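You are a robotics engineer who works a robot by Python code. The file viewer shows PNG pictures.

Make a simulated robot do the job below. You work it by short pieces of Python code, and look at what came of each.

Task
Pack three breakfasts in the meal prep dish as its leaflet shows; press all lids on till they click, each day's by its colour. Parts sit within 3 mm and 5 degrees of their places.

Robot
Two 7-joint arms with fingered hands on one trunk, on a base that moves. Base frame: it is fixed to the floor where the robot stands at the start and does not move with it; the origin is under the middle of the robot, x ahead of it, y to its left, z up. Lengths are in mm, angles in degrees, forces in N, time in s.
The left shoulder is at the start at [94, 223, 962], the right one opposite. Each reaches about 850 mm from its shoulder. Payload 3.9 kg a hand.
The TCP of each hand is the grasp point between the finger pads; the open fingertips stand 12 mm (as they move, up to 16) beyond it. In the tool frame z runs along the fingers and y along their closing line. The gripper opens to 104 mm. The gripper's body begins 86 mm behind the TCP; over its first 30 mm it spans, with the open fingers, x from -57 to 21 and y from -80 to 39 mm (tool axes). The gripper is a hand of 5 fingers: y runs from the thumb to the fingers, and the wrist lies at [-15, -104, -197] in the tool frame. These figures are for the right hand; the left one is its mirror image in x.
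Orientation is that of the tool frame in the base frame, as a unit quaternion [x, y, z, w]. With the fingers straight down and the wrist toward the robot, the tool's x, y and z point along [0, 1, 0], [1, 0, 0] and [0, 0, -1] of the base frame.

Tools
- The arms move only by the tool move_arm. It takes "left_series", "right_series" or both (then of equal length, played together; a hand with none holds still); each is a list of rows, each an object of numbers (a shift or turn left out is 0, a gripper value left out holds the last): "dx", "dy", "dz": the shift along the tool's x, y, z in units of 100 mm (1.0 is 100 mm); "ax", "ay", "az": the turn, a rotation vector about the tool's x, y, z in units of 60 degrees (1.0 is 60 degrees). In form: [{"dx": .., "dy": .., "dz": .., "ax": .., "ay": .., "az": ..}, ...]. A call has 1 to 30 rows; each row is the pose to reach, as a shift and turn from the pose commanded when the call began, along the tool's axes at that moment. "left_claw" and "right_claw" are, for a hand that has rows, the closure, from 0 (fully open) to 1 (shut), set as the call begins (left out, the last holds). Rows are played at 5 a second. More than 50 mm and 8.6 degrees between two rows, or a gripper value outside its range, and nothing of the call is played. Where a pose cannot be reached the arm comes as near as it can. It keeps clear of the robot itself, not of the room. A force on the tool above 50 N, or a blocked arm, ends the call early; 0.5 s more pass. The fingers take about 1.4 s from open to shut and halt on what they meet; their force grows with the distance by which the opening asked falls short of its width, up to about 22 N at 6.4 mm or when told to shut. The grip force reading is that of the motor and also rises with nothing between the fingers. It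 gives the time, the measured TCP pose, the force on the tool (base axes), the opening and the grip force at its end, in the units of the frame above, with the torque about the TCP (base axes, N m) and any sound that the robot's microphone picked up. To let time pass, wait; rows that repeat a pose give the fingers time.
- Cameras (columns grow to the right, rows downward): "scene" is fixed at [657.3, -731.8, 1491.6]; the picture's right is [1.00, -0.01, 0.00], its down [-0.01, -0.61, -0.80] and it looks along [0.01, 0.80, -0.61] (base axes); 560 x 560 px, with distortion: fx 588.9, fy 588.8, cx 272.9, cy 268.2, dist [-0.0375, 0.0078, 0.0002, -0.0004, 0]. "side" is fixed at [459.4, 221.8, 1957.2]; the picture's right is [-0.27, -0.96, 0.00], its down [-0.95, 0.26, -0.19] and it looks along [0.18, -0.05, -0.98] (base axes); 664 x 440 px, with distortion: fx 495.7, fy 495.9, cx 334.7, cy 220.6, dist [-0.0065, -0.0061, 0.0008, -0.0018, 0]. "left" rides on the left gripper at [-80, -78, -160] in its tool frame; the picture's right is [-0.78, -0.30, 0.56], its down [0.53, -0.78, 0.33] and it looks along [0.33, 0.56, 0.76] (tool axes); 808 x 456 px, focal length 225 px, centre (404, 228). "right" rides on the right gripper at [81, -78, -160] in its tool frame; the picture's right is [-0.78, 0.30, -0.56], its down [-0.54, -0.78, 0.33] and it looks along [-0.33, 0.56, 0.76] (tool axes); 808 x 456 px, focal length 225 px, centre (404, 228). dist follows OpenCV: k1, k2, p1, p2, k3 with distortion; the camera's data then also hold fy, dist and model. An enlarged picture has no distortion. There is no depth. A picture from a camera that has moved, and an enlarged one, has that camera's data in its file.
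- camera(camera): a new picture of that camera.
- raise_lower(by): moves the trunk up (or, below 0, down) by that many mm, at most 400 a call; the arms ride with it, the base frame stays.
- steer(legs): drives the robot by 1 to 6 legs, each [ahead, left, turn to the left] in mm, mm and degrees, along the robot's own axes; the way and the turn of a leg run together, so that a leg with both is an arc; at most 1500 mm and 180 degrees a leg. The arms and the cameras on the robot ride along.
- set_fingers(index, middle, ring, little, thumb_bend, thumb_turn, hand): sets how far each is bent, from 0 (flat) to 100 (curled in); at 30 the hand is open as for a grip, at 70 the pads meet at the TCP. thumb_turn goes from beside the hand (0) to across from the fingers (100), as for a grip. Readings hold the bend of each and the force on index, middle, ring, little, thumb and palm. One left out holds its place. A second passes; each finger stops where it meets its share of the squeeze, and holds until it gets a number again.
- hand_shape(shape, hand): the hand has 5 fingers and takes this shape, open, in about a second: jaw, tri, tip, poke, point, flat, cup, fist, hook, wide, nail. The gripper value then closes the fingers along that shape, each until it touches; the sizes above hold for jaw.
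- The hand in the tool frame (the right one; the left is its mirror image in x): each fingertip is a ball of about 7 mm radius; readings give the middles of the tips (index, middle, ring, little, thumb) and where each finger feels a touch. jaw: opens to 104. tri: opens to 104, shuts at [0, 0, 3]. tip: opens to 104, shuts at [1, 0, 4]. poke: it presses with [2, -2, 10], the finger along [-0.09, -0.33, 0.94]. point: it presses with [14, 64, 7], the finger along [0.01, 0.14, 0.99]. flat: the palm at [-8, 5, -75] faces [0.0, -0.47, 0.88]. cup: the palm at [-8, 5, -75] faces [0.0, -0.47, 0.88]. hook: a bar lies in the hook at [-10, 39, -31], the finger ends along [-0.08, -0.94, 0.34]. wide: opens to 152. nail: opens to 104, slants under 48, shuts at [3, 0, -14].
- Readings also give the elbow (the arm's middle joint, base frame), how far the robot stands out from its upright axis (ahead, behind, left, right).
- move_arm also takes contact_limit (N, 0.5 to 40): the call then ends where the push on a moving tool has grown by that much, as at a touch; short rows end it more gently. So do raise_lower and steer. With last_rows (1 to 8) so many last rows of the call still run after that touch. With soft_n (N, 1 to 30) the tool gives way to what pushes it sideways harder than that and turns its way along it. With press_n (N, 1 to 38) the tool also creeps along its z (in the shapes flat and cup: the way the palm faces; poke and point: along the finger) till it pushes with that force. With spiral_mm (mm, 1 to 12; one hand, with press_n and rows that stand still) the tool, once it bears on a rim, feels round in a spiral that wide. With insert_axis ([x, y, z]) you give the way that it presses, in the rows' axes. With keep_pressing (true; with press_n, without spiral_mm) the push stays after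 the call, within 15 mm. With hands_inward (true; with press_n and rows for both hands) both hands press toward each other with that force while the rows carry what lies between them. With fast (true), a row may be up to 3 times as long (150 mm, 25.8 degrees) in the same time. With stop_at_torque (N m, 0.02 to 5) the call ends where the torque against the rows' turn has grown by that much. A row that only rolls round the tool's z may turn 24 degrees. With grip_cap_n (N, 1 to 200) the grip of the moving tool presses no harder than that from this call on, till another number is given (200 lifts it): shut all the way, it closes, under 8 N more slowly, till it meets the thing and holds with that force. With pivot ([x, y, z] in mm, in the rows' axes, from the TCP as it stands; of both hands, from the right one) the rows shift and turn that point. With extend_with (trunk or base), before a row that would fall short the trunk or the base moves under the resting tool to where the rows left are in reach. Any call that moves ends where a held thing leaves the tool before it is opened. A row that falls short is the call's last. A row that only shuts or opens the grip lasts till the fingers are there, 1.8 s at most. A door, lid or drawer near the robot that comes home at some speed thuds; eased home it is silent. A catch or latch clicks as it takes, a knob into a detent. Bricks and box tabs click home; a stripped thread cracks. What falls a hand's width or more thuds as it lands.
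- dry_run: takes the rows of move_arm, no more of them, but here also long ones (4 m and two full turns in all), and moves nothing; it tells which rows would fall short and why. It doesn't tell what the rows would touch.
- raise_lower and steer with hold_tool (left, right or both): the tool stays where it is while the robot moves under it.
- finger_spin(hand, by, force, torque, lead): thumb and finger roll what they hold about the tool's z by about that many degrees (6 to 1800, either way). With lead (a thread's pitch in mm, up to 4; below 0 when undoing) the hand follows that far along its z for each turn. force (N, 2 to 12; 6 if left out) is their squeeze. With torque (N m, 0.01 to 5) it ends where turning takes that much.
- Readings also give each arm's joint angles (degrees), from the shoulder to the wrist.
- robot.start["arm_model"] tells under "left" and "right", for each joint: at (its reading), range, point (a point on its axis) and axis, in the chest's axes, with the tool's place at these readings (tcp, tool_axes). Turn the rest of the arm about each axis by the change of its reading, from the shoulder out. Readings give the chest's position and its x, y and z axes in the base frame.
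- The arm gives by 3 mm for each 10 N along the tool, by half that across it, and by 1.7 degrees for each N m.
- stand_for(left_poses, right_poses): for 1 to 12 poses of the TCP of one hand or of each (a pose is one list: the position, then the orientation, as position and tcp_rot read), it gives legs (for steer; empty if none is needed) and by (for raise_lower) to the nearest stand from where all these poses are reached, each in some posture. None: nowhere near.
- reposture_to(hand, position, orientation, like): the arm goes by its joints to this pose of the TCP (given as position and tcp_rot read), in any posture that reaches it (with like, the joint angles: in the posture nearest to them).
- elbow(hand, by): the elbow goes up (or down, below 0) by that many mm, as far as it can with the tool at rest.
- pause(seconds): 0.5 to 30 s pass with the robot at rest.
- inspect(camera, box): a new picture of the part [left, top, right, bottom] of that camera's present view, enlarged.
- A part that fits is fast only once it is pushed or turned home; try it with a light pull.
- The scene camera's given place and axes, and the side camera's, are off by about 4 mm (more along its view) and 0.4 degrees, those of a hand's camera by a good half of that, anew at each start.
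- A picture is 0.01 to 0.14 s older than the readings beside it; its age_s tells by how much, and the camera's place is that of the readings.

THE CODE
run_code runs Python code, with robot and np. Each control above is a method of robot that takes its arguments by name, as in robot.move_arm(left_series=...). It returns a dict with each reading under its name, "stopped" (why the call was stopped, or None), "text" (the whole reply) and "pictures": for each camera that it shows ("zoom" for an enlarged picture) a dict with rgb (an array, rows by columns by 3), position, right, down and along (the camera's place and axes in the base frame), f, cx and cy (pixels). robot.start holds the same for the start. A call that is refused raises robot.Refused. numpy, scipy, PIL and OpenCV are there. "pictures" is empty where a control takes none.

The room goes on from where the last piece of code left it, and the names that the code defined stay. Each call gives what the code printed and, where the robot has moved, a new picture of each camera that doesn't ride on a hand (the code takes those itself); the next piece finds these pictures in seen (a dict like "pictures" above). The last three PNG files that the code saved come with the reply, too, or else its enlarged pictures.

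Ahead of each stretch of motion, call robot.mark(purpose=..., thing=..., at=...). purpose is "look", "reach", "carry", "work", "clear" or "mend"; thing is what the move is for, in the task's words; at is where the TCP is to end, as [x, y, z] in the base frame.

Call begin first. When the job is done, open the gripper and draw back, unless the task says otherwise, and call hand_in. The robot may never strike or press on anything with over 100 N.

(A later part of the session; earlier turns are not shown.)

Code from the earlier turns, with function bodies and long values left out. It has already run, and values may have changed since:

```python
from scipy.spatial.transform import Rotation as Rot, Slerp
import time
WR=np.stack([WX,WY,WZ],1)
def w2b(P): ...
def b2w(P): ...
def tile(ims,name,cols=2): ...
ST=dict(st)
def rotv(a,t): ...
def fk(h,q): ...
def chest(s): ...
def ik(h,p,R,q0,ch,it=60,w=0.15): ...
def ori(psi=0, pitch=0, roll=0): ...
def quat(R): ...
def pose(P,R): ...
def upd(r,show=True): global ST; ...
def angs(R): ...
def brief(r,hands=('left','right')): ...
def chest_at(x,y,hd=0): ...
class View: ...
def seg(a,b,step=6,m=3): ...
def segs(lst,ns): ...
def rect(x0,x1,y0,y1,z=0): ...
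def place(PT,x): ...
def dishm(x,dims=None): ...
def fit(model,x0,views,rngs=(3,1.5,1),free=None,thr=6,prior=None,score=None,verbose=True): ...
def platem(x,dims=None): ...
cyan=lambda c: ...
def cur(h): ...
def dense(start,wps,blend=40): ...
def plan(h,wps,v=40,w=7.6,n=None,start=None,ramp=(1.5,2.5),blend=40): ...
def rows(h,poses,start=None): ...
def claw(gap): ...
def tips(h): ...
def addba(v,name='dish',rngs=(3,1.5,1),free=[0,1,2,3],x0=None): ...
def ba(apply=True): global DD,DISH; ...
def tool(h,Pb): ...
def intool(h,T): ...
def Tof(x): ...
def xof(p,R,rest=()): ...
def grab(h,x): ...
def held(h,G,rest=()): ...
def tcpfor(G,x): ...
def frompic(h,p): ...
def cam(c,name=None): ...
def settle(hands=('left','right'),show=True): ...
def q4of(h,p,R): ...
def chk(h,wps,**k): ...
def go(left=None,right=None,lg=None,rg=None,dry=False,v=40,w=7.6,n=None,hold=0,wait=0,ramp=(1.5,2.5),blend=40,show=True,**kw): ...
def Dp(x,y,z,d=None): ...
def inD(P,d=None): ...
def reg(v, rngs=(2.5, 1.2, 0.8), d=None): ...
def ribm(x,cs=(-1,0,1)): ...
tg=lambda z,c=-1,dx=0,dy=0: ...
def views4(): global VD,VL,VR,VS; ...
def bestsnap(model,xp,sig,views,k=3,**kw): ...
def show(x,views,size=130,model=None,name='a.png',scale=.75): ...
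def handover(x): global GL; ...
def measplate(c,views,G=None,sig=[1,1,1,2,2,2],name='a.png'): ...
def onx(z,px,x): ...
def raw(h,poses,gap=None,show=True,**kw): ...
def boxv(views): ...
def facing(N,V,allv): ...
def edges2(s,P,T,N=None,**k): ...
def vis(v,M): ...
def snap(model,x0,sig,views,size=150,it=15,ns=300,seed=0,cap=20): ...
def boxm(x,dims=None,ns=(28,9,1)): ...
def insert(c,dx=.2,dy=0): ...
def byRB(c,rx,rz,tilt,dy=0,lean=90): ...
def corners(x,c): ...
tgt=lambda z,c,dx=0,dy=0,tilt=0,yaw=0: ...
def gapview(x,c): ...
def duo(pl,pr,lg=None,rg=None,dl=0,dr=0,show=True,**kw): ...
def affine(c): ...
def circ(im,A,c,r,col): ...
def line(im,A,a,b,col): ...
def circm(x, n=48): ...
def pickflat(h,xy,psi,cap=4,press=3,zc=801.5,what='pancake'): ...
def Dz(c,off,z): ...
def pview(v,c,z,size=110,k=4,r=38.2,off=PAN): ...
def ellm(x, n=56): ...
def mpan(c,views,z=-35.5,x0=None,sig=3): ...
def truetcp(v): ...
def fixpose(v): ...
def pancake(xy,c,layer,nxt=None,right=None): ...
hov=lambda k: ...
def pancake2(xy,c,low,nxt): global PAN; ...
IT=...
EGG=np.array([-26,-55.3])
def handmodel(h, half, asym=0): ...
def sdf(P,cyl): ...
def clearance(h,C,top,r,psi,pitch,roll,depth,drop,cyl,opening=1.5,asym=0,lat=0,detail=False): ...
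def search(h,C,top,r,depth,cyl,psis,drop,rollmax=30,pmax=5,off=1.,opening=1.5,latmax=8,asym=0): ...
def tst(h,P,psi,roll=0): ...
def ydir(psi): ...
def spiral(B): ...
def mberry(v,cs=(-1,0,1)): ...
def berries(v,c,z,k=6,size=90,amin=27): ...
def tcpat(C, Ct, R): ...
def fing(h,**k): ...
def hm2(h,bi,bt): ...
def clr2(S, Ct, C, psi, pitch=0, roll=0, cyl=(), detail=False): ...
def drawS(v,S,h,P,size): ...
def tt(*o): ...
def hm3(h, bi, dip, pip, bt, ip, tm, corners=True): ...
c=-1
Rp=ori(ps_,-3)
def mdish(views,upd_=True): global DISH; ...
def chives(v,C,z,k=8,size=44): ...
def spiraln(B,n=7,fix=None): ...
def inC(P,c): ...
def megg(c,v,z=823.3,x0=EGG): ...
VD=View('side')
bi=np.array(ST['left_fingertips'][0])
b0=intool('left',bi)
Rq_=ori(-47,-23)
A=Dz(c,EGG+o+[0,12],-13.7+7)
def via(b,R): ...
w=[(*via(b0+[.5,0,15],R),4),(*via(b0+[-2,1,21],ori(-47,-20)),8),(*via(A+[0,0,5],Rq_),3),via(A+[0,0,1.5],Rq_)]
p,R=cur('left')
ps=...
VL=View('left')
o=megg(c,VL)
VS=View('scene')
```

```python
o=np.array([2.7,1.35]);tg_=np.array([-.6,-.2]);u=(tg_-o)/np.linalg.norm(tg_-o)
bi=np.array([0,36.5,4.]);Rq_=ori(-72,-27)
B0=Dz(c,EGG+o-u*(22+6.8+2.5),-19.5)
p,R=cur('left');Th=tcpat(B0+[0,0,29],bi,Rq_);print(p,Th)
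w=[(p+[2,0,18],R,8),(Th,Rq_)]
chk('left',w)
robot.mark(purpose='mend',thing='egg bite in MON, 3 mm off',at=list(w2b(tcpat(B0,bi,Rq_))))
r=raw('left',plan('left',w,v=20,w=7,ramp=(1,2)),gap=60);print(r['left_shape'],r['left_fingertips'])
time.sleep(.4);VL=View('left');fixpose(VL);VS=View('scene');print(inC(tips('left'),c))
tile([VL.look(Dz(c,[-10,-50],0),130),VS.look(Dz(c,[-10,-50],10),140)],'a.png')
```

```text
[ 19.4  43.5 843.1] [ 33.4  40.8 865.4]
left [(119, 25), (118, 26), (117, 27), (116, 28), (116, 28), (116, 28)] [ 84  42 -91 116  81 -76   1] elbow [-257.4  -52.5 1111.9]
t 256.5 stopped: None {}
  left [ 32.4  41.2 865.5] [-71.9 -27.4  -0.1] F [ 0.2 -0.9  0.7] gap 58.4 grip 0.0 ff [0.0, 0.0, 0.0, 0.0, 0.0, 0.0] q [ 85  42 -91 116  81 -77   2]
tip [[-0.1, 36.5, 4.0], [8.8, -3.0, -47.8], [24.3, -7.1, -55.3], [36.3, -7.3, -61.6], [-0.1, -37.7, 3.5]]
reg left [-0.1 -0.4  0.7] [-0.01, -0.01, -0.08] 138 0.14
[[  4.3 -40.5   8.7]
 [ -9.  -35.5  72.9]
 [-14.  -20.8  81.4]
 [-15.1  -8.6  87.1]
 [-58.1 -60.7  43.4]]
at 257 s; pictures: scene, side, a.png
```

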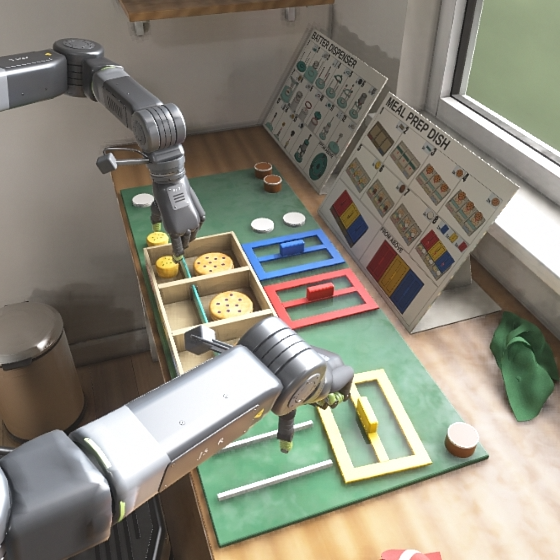

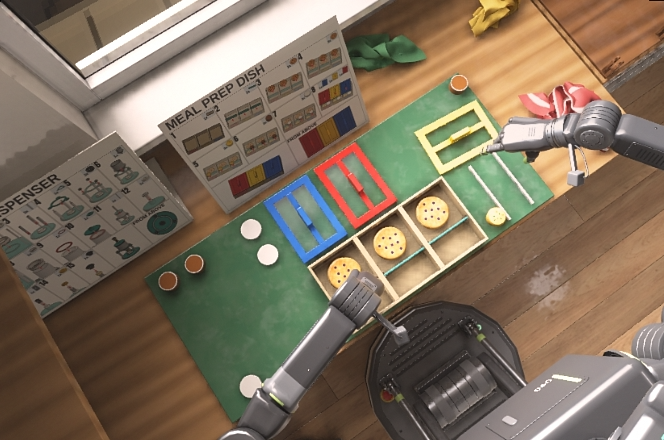

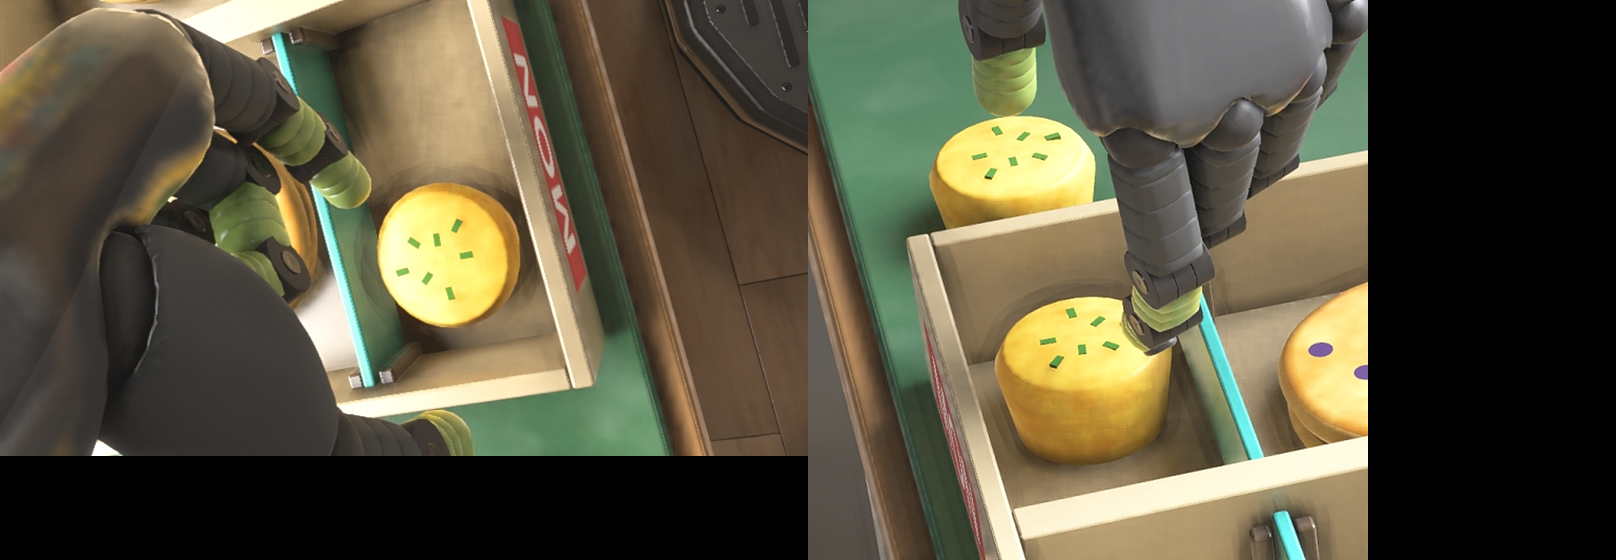

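```python
U=np.r_[u,0];B0=Dz(c,EGG+o-u*(22+6.8+2.5),-20.5);T0=tcpat(B0,bi,Rq_)
ps=plan('left',[(T0,Rq_)],v=12)+[(T0+U*s,Rq_) for s in(2,4,5.6,5.6)]
raw('left',ps)
time.sleep(.3);VL=View('left');fixpose(VL);VS=View('scene');b=inC(tips('left'),c)[0];print(b,cur('left')[0]-T0);o=megg(c,VL);megg(c,VS);print('dist',np.linalg.norm(b[:2]-EGG-o))
tile([VL.look(Dz(c,EGG,-15),110),VS.look(Dz(c,EGG,-15),120)],'a.png')
```

```text
t 258.4 stopped: None {}
  left [ 30.5  38.8 835. ] [-72.  -26.8  -0. ] F [-0.1 -0.4 -0.3] gap 58.4 grip 0.1 ff [0.1, 0.1, 0.0, 0.0, 0.0, 0.0] q [ 82  43 -94 115  77 -73   1]
reg left [-0.7 -0.9  0.1] [-0.0, 0.03, 0.06] 133 0.11
[  0.7 -42.3 -20. ] [-4.4 -1.6  0.4]
egg -1 left 7 [1.75, 1.34] rms 0.17
egg -1 scene 6 [1.47, 1.1] rms 0.15
dist 27.567237019709538
at 258 s; pictures: scene, side, a.png
```

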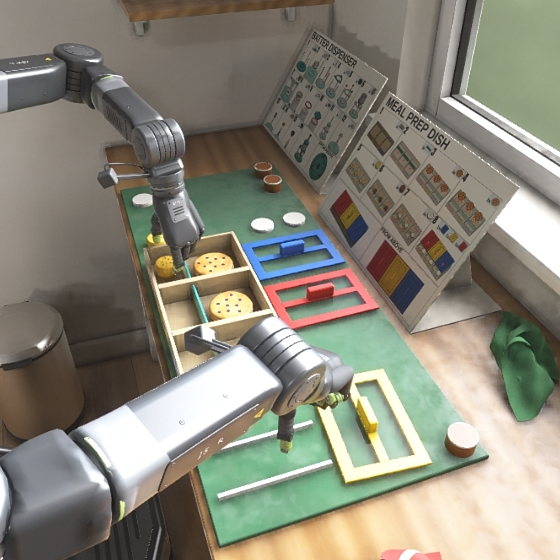

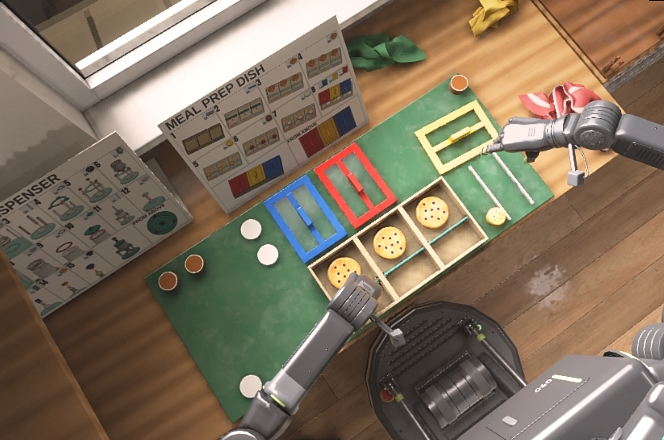

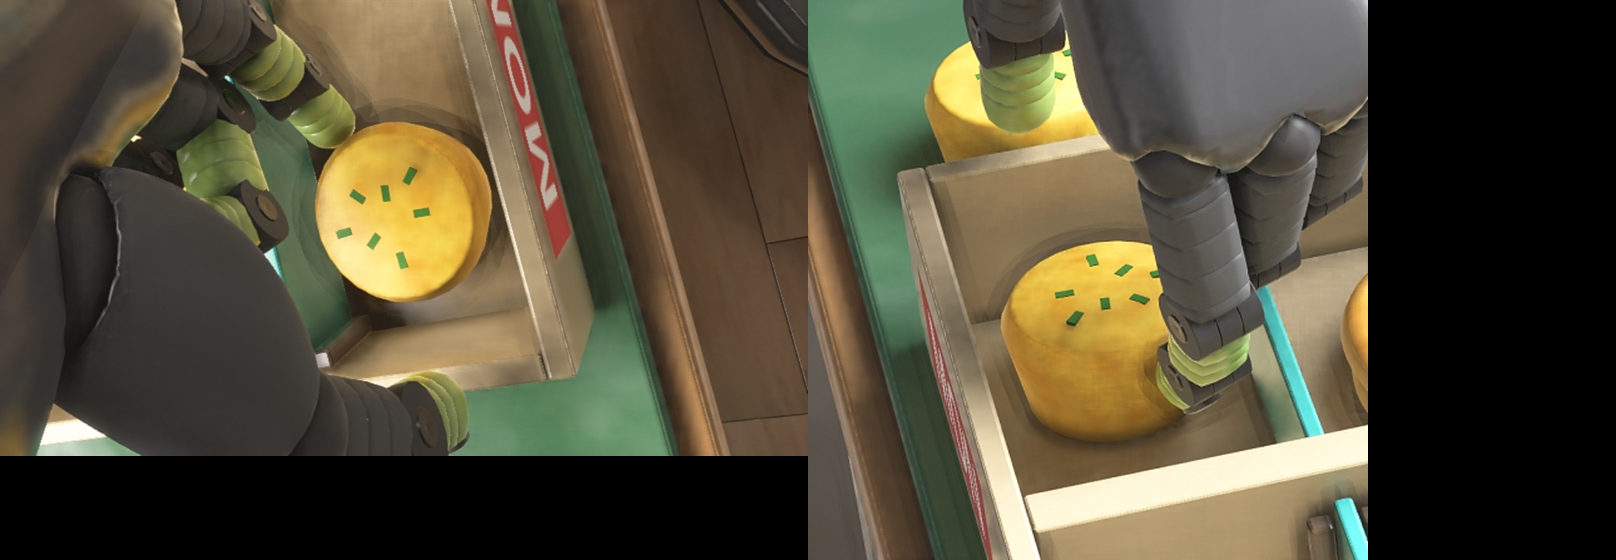

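```python
p,R=cur('left');U=np.array([-.85,-.52,0])
q=p+U*.5
ps=[(p+U*s,R) for s in(1.3,2.5,2.5)]+[(q,R)]
raw('left',ps,show=False)
Re=ori(-72);e2=np.array([-65.0,35.9]);p,R=cur('left')
robot.mark(purpose='reach',thing='egg bite',at=list(w2b([*e2,813.3])))
w=[(p+[2,1,34],ori(-72,-22),12),([e2[0]+10,e2[1],868],ori(-72,-5),20),([*e2,832],Re)]
raw('left',plan('left',w,ramp=(2,2.5)),gap=54)
time.sleep(.5);VL=View('left');VD=View('side');VS=View('scene');mdish([VD,VS]);fixpose(VL);print(cur('left')[0]);o=megg(-1,VS);megg(-1,VL)
def megg0(v,C,z=817.8):
    B,im=chives(v,C,z);s=spiraln(B,fix=(5.97,1.12));print('egg',v.c,len(B),np.round(s.x[:2],2).tolist(),'rms %.2f'%np.sqrt(2*s.cost/len(B)));return s.x[:2]
e2=megg0(VL,e2)
tile([VL.look([*e2,815],130),VS.look(Dz(c,EGG,-15),200)],'a.png')
```

```text
t 262.1 stopped: None {}
  left [-66.2  33.3 831.4] [-71.9   0.3   0.1] F [0.3 0.5 0.2] gap 52.8 grip 0.1 ff [0.0, 0.1, 0.0, 0.0, 0.0, 0.0] q [ 68  75 -86 118  98 -44 -40]
[183.88, 90.92, 835.8, 0.01] [('side', 208, 0.1), ('scene', 170, 0.19)]
dish moved by [-0.01, -0.01, 0.0, -0.01]
reg left [-0.1 -0.  -0.2] [0.08, 0.04, -0.03] 173 0.16
[-68.5  33.4 831.1]
egg -1 scene 7 [0.03, -0.03] rms 0.20
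egg -1 left 7 [0.33, -0.03] rms 0.14
egg left 7 [-65.46, 35.3] rms 0.16
at 262 s; pictures: scene, side, a.png
```

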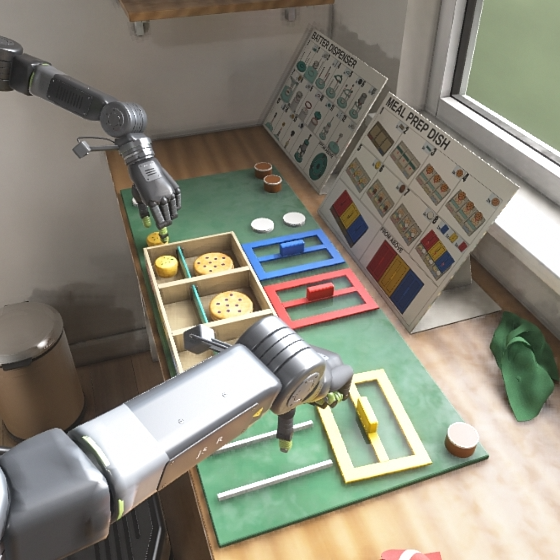

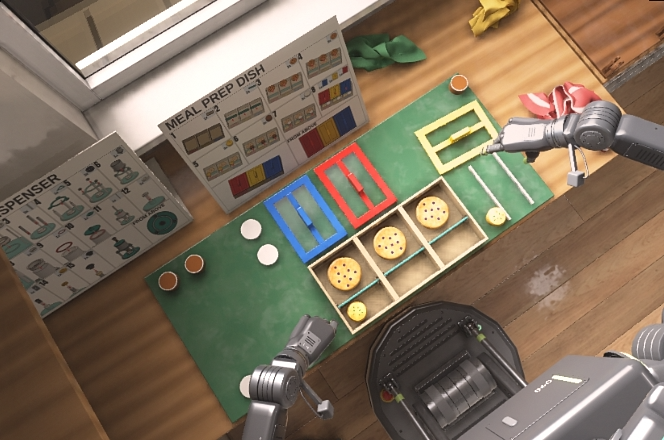

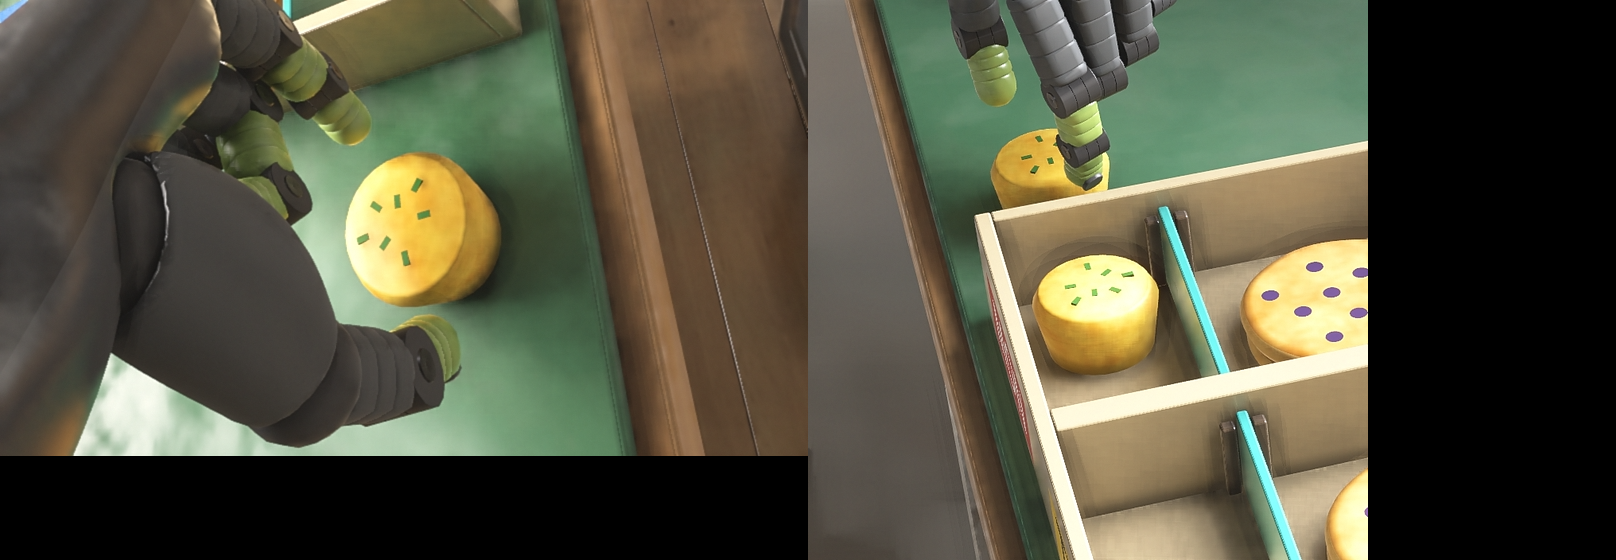

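```python
def rawc(h,ps,**kw):
    # as raw, but the next call starts from the pose commanded here
    r=raw(h,ps,**kw)
    if not r['stopped'] and 'press_n' not in kw:
        ST[h+'_position']=list(w2b(ps[-1][0]));ST[h+'_tcp_rot']=list(Rot.from_matrix(ps[-1][1]).as_quat())
    return r
def eggin(h,e,Re,c,Rp,pitch,xs=-3):
    robot.mark(purpose='reach',thing='egg bite',at=list(w2b([*e,813.3])))
    T=np.r_[e,813.3]+(WR.T@Re)[:,1]*.4
    r=rawc(h,plan(h,[(T+[0,0,11],Re,3),(T,Re)],v=10,ramp=(1,2)),show=False);assert not r['stopped']
    r=rawc(h,[(T,Re)]*3,gap=37.5);print(r[h+'_fingertips'])
    assert min(r[h+'_finger forces'][0],r[h+'_finger forces'][4])>.9
    Tp=Dz(c,[xs,EGG[1]],-40+23.0+.3)
    robot.mark(purpose='carry',thing='egg bite into its day',at=list(w2b(Tp)))
    w=[(T+[0,0,10],Re,3),(T+[0,0,62],Re,25),(Tp+[0,0,56],Rp,18),(Tp+[0,0,6],Rp,2),(Tp,Rp)]
    r=rawc(h,plan(h,w,v=34,ramp=(3,4)));assert not r['stopped'] and r[h+'_finger forces'][0]>.5
    return Tp
c=0;Rp=ori(-88);Tp=eggin('left',e2,Re,c,Rp,-30)
time.sleep(.3);VL=View('left');fixpose(VL);print(cur('left')[0]-Tp);o=megg(c,VL,x0=[-3,EGG[1]])
tile([VL.look(Dz(c,[-3,-55],-15),130),View('scene').look(Dz(c,[-3,-55],-5),140)],'a.png')
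```

```text
t 264.9 stopped: None {}
  left [-62.   36.4 815.9] [-72.3  -0.1  -0.3] F [ 0.1 -0.1  1.8] gap 35.6 grip 2.1 ff [2.1, 0.0, 0.1, 0.0, 2.1, 0.0] q [ 69  73 -89 116  98 -42 -41]
  >> ['left_mean force: [0.05, 0.06, 0.62]', 'left_touch: [[-1.7, 18.9, 5.3], -, -, -, [-0.7, -19.5, 5.1]]']
[[0.6, 23.1, 4.1], [8.4, -3.8, -56.4], [25.1, -6.1, -62.6], [36.0, -6.5, -68.2], [0.3, -24.9, 2.8]]
t 266.0 stopped: stopped in row 4 (left hand): the held thing left the tool; the commanded pose is now the measured one {}
  left [-61.7  36.  832.7] [-72.3   0.   -0.3] F [-0.5 -0.2  0.2] gap 38.5 grip 0.1 ff [0.0, 0.0, 0.0, 0.0, 0.1, 0.0] q [ 70  74 -87 117  98 -45 -39]
Traceback (most recent call last):
  File "code131", line 18, in <module>
    c=0;Rp=ori(-88);Tp=eggin('left',e2,Re,c,Rp,-30)
                       ~~~~~^^^^^^^^^^^^^^^^^^^^^^^
  File "code131", line 16, in eggin
    r=rawc(h,plan(h,w,v=34,ramp=(3,4)));assert not r['stopped'] and r[h+'_finger forces'][0]>.5
                                               ^^^^^^^^^^^^^^^^^^^^^^^^^^^^^^^^^^^^^^^^^^^^^^^^
AssertionError
at 266 s; pictures: scene, side
```

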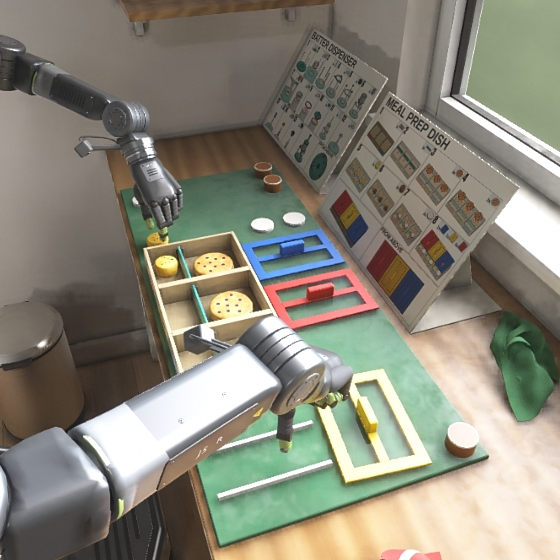

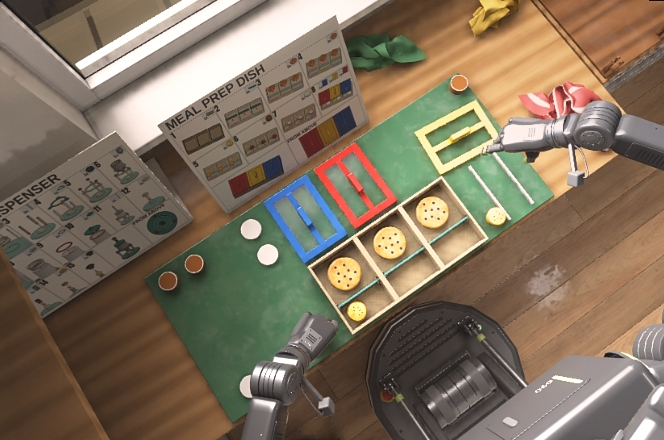

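```python
VL=View('left');fixpose(VL);print(cur('left')[0]);e2=megg0(VL,e2);VS=View('scene');megg0(VS,e2)
tile([VL.look([*e2,815],130),VS.look([*e2,815],120)],'a.png')
```

```text
reg left [-0.3 -0.9  0.2] [0.03, -0.01, -0.02] 184 0.11
[-63.3  36.1 832.7]
egg left 7 [-63.5, 35.22] rms 0.17
egg scene 4 [-62.79, 35.28] rms 0.16
at 266 s; pictures: a.png
```

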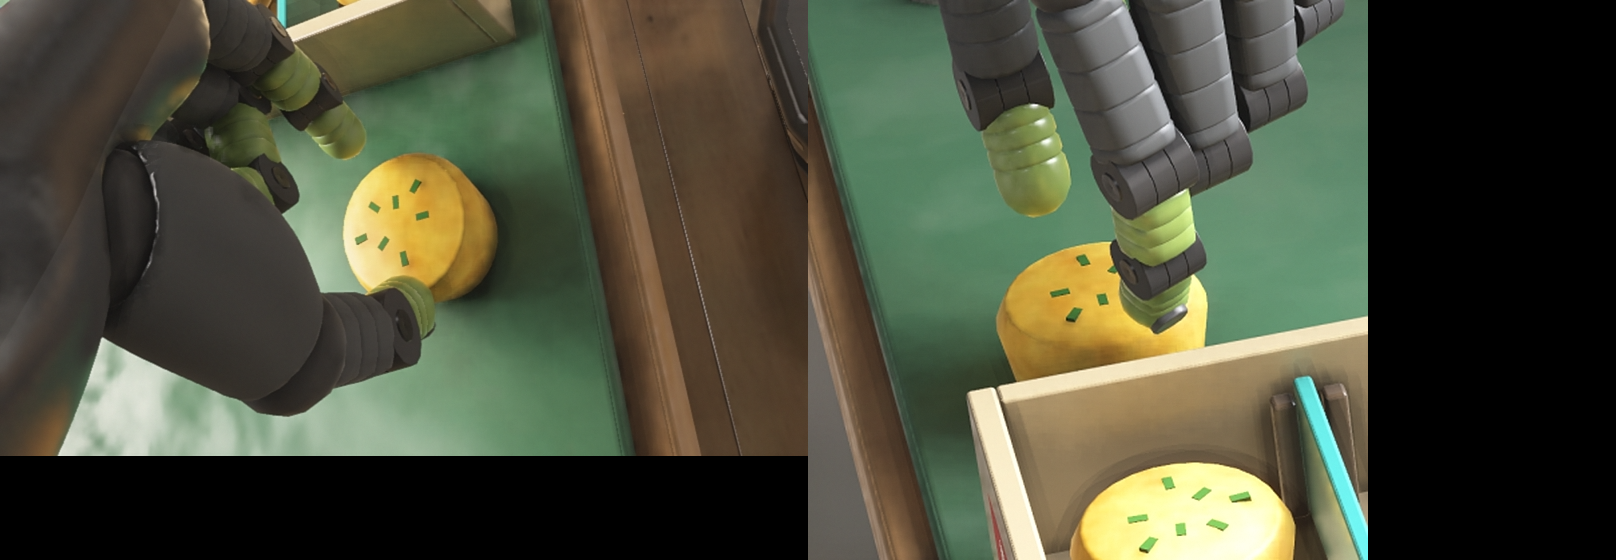

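```python
def eggpick(h,e,Re,pre=0,purpose='reach'):
    robot.mark(purpose=purpose,thing='egg bite',at=list(w2b([*e,810.5])))
    T=np.r_[e,810.5]+(WR.T@Re)[:,1]*.4
    r=rawc(h,[cur(h)]*pre+plan(h,[(T+[0,0,14],Re,3),(T,Re)],v=10,ramp=(1,2)),gap=54,show=False);assert not r['stopped']
    z=b2w(r[h+'_position'])[2];print('at',b2w(r[h+'_position'])-T);assert z<812.6
    r=rawc(h,[(T,Re)]*3,gap=37.5);print(r[h+'_fingertips'])
    assert min(r[h+'_finger forces'][0],r[h+'_finger forces'][4])>.9
    return T,b2w(r[h+'_position'])[2]
def eggcarry(h,T,zg,Re,c,Rp,xs=-3):
    Tp=Dz(c,[xs,EGG[1]],-40+zg-790.3+.3)
    robot.mark(purpose='carry',thing='egg bite into its day',at=list(w2b(Tp)))
    w=[(T+[0,0,10],Re,3),(T+[0,0,62],Re,25),(Tp+[0,0,56],Rp,18),(Tp+[0,0,6],Rp,2),(Tp,Rp)]
    r=rawc(h,plan(h,w,v=32,ramp=(3,4.5)));assert not r['stopped'] and r[h+'_finger forces'][0]>.5
    return Tp
T,zg=eggpick('left',[-63.4,35.2],Re,pre=2,purpose='mend')
Tp=eggcarry('left',T,zg,Re,c,Rp)
time.sleep(.3);VL=View('left');fixpose(VL);print(cur('left')[0]-Tp);o=megg(c,VL,x0=[-3,EGG[1]])
tile([VL.look(Dz(c,[-3,-55],-15),130),View('scene').look(Dz(c,[-3,-55],-5),140)],'a.png')
```

```text
at [-1.  -0.  -0.3]
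t 269.8 stopped: None {}
  left [-64.   35.2 810.5] [-71.8   0.3   0.1] F [ 0.6 -0.3 -0.3] gap 34.8 grip 1.5 ff [1.2, 0.0, 0.0, 0.0, 1.2, 0.0] q [ 67  73 -88 116  97 -41 -40]
  >> ['left_mean force: [-0.04, 0.02, -0.03]', 'left_touch: [[-0.8, 18.9, 2.6], -, -, -, [0.2, -19.1, 2.3]]']
[[0.2, 24.3, 4.3], [7.4, -3.5, -55.8], [25.2, -6.5, -62.5], [37.1, -7.4, -68.3], [0.3, -25.0, 2.4]]
t 273.6 stopped: None {}
  left [182.9  35.8 817.4] [-88.   -0.2   0. ] F [-0.8  0.1  1. ] gap 36.3 grip 0.2 ff [0.5, 0.1, 0.1, 0.0, 0.6, 0.1] q [ 72  33 -91 110  78 -48 -14]
  >> ['left_touch: [[-0.5, 21.5, 3.5], -, -, -, [-0.1, -20.5, 1.4]]']
Traceback (most recent call last):
  File "code133", line 16, in <module>
    Tp=eggcarry('left',T,zg,Re,c,Rp)
  File "code133", line 13, in eggcarry
    r=rawc(h,plan(h,w,v=32,ramp=(3,4.5)));assert not r['stopped'] and r[h+'_finger forces'][0]>.5
                                                 ^^^^^^^^^^^^^^^^^^^^^^^^^^^^^^^^^^^^^^^^^^^^^^^^
AssertionError
at 274 s; pictures: scene, side
```

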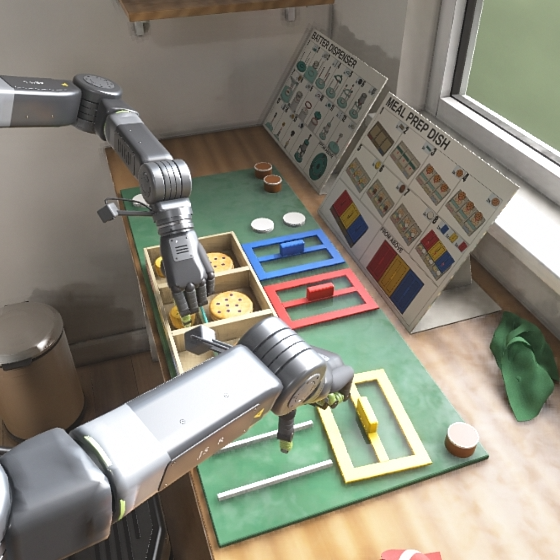

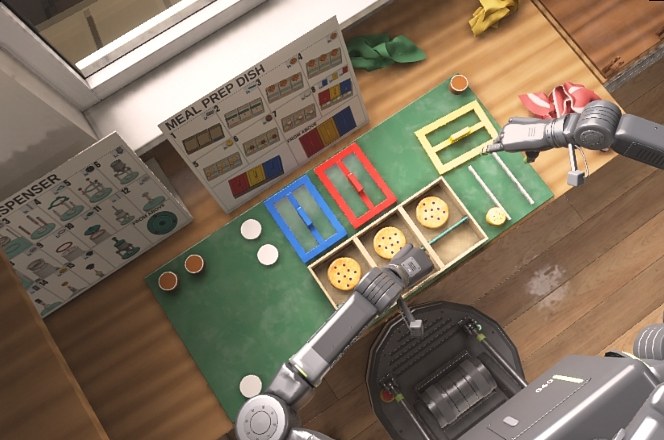

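```python
VL=View('left');fixpose(VL);print(inC(cur('left')[0],c));o=megg(c,VL,x0=[-3,EGG[1]])
tile([VL.look(Dz(c,[-3,-55],-15),130),View('scene').look(Dz(c,[-3,-55],-5),140)],'a.png')
```

```text
reg left [ 0.3  0.1 -0.9] [0.03, 0.03, -0.07] 116 0.18
[ -2.  -54.8 -18.7]
egg 0 left 7 [24.73, 0.34] rms 0.25
at 274 s; pictures: a.png
```

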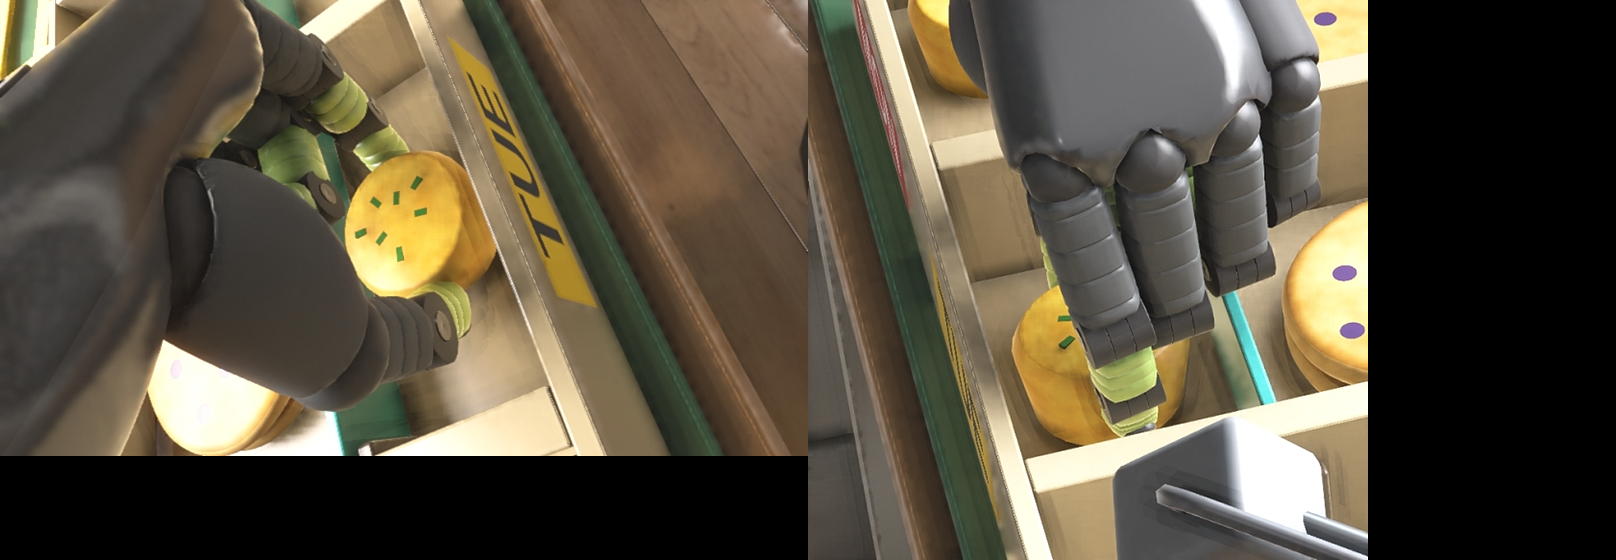

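```python
def eggpush(h,c,o,psi,sg,end=.8):
    # o: egg offset from its place; sg: -1 index pushes, +1 thumb pushes
    b=np.array([0,33,4.2]) if sg<0 else np.array([0,-34,3.2]);d=27.6 if sg<0 else 29.3
    e0=EGG+o;e1=EGG+np.array([end,0]);u=(e1-e0)/np.linalg.norm(e1-e0)
    p,R=cur(h);b0=inC(intool(h,b),c);ps=[(p,R)]*2
    xs=[b0[0]-1.5,26.5,23.5,21,18.5,16,13,9.5,6,(e1-u*d)[0]+1.2,(e1-u*d)[0],(e1-u*d)[0]]
    th_=[1,5,11,17,22,27,30,32,32,32,32,32]
    for x,t in zip(xs,th_):
        y=e0[1]+(x-e0[0])*u[1]/u[0];R=ori(psi,sg*t)
        ps.append((tcpat(Dz(c,[x,y],-20.8-t*.07),b,R),R))
    robot.mark(purpose='carry',thing='egg bite into the front-left corner',at=list(w2b(ps[-1][0])))
    return raw(h,ps,gap=52)
eggpush('left',c,o,-88,-1)
time.sleep(.3);VL=View('left');VS=View('scene');fixpose(VL);b=inC(tips('left'),c);print(b[[0,4]]);o=megg(c,VL)
tile([VL.look(Dz(c,EGG,-15),130),VS.look(Dz(c,EGG,-5),140)],'a.png')
```

```text
t 277.6 stopped: None {}
  left [161.8  34.7 833.3] [-88.  -31.6  -0. ] F [ 0.8  0.7 -0.4] gap 51.5 grip 0.0 ff [0.1, 0.0, 0.1, 0.0, 0.0, 0.1] q [ 85  16 -98 102  80 -76  -1]
reg left [-0.1  0.3  0.4] [0.03, -0.01, -0.08] 159 0.19
[[  1.5 -54.8 -22.4]
 [-54.6 -57.6  13.1]]
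egg 0 left 7 [-0.35, 0.03] rms 0.16
at 278 s; pictures: scene, side, a.png
```

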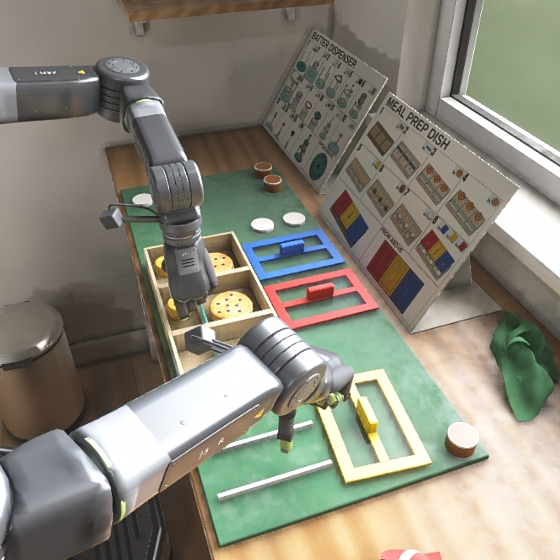

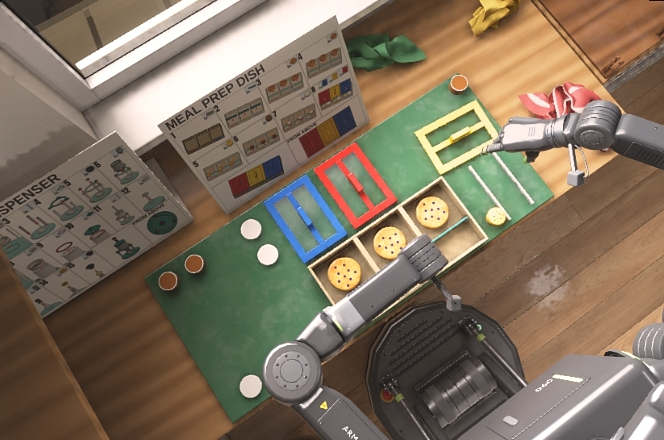

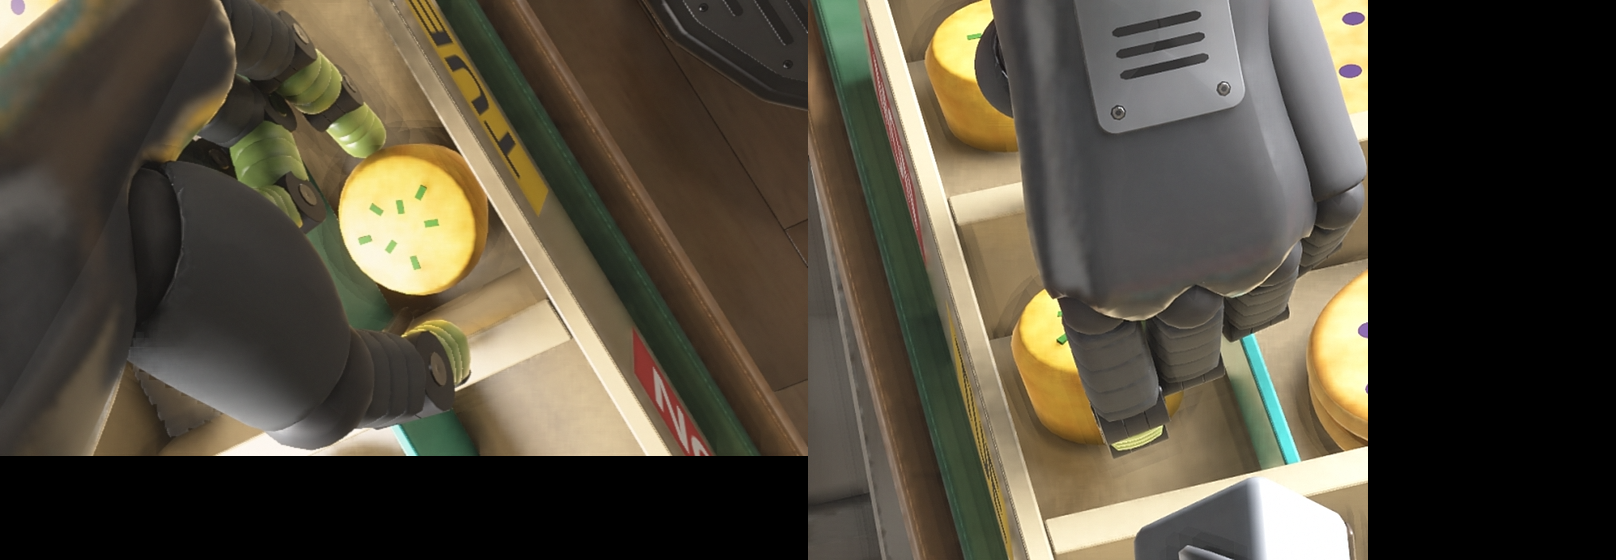

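```python
VD=View('side');VR=View('right');e3=megg0(VD,IT['e3'][:2])
for psi in(0,10,20,30,45): print(psi,[round(q4of('right',np.r_[e3,z],ori(psi))) for z in(810,832,870)])
railm=lambda x:boxm(x,(8,160,x[6]) if False else (8,160,12))
za=VD.look([453,10,800],70);zb=VS.look([453,10,800],70);zc=VR.look([453,10,800],90)
tile([za,zb,zc,VD.look(IT['c2'][:3]-[35,0,10],150),VS.look(IT['c3'][:3]-[0,0,12],70),VS.look(IT['l2'][:3],70)],'a.png',3)
```

```text
egg side 7 [429.05, 31.0] rms 0.16
0 [137, 139, 142]
10 [135, 137, 140]
20 [133, 135, 138]
30 [130, 132, 135]
45 [126, 128, 130]
at 278 s; pictures: none, as the robot has not moved
```

```python
tile([za,zb,zc,VD.look(IT['c2'][:3]-[35,0,10],150),VS.look(IT['c3'][:3]-[0,0,12],70),VS.look(IT['l2'][:3],70)],'b.png',2)
```

```text
at 278 s; pictures: b.png
```

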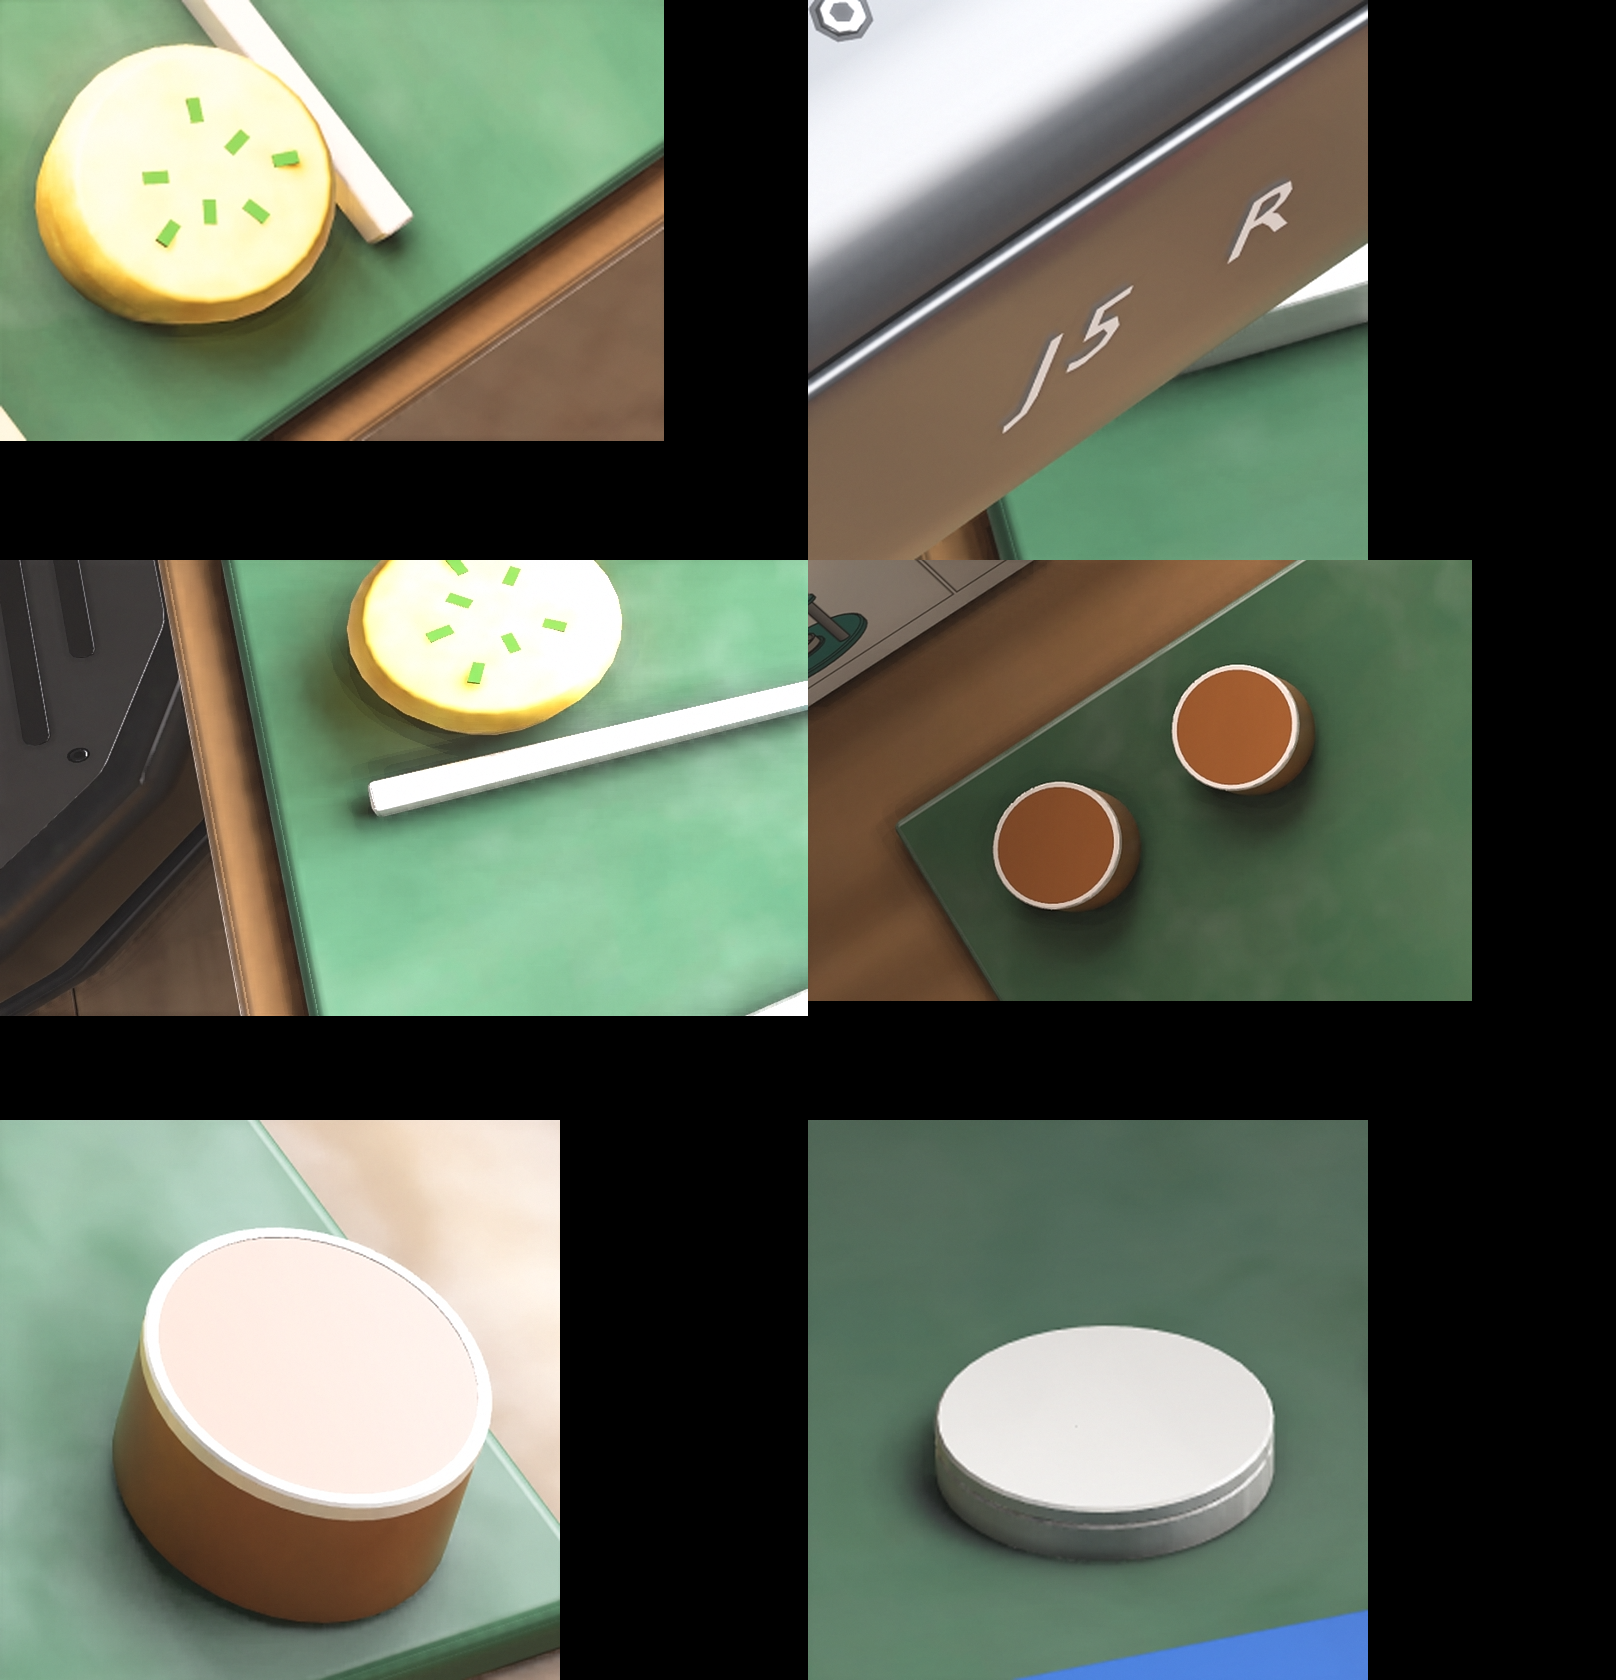

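```python
p,R=cur('left');c2=IT['c2'][:2]
robot.mark(purpose='reach',thing='egg bite (right hand) and syrup cup (left hand)',at=list(w2b([*e3,810.5])))
wl=[(p+[3,0,3],R,2),(p+[4,0,36],ori(-88,-26),14),([60,130,885],ori(-62,-6),60),([c2[0]+20,c2[1]-20,880],ori(-32),25),([*c2,838],ori(-30))]
Re=ori(14);wr=[([e3[0]+8,e3[1]+14,862],ori(18),15),([*e3,833],Re)]
chk('left',wl);chk('right',wr)
pl=plan('left',wl,ramp=(2,3));pr=plan('right',wr,v=25,ramp=(2,3))
duo(pl,pr,lg=54,rg=54,dr=len(pl)-len(pr)-2,grip_cap_n=200)
time.sleep(.6);views4();mdish([VD,VS]);fixpose(VR);print(cur('right')[0]);e3=megg0(VR,e3);megg(0,VD);megg(-1,VD)
tile([VR.look([*e3,815],130),VL.look([*c2,815],130)],'a.png')
```

```text
left [(103, 39), (107, 37), (108, 36), (108, 36), (107, 36), (106, 38), (103, 41), (99, 45), (94, 50), (89, 55), (83, 61), (75, 61), (67, 60), (58, 56), (46, 44), (37, 36), (34, 32)] [ 75  37 -70  34 100 -54 -45] elbow [-235.   -43.  1075.7]
right [(108, 36), (115, 29), (123, 21), (130, 14), (135, 9), (136, 8), (137, 7)] [ 74  79 -99 137  33 -53  64] elbow [ 714.5 -219.6 1120.3]
t 281.6 stopped: None {}
  left [-215.8  337.2  838.4] [-30.2  -0.1   0.1] F [-0.3  0.   0. ] gap 53.0 grip 0.0 ff [0.0, 0.0, 0.0, 0.0, 0.1, 0.1] q [ 77  39 -75  36 103 -53 -43]
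  right [430.1  30.8 834.2] [14.   0.3 -0.2] F [-0.2  0.4 -0.8] gap 54.0 grip 0.0 ff [0.0, 0.0, 0.0, 0.0, 0.0, 0.0] q [  76   80 -101  137   32  -52   64]
[183.88, 90.94, 835.8, 0.02] [('side', 208, 0.1), ('scene', 199, 0.2)]
dish moved by [0.01, 0.02, 0.0, 0.01]
reg right [-0.2 -0.7 -0.3] [-0.0, 0.03, 0.02] 102 0.11
[429.3  30.3 833.2]
egg right 7 [429.31, 30.56] rms 0.19
egg 0 side 7 [-0.25, 0.05] rms 0.16
egg -1 side 7 [0.28, 0.1] rms 0.17
at 282 s; pictures: scene, side, a.png
```

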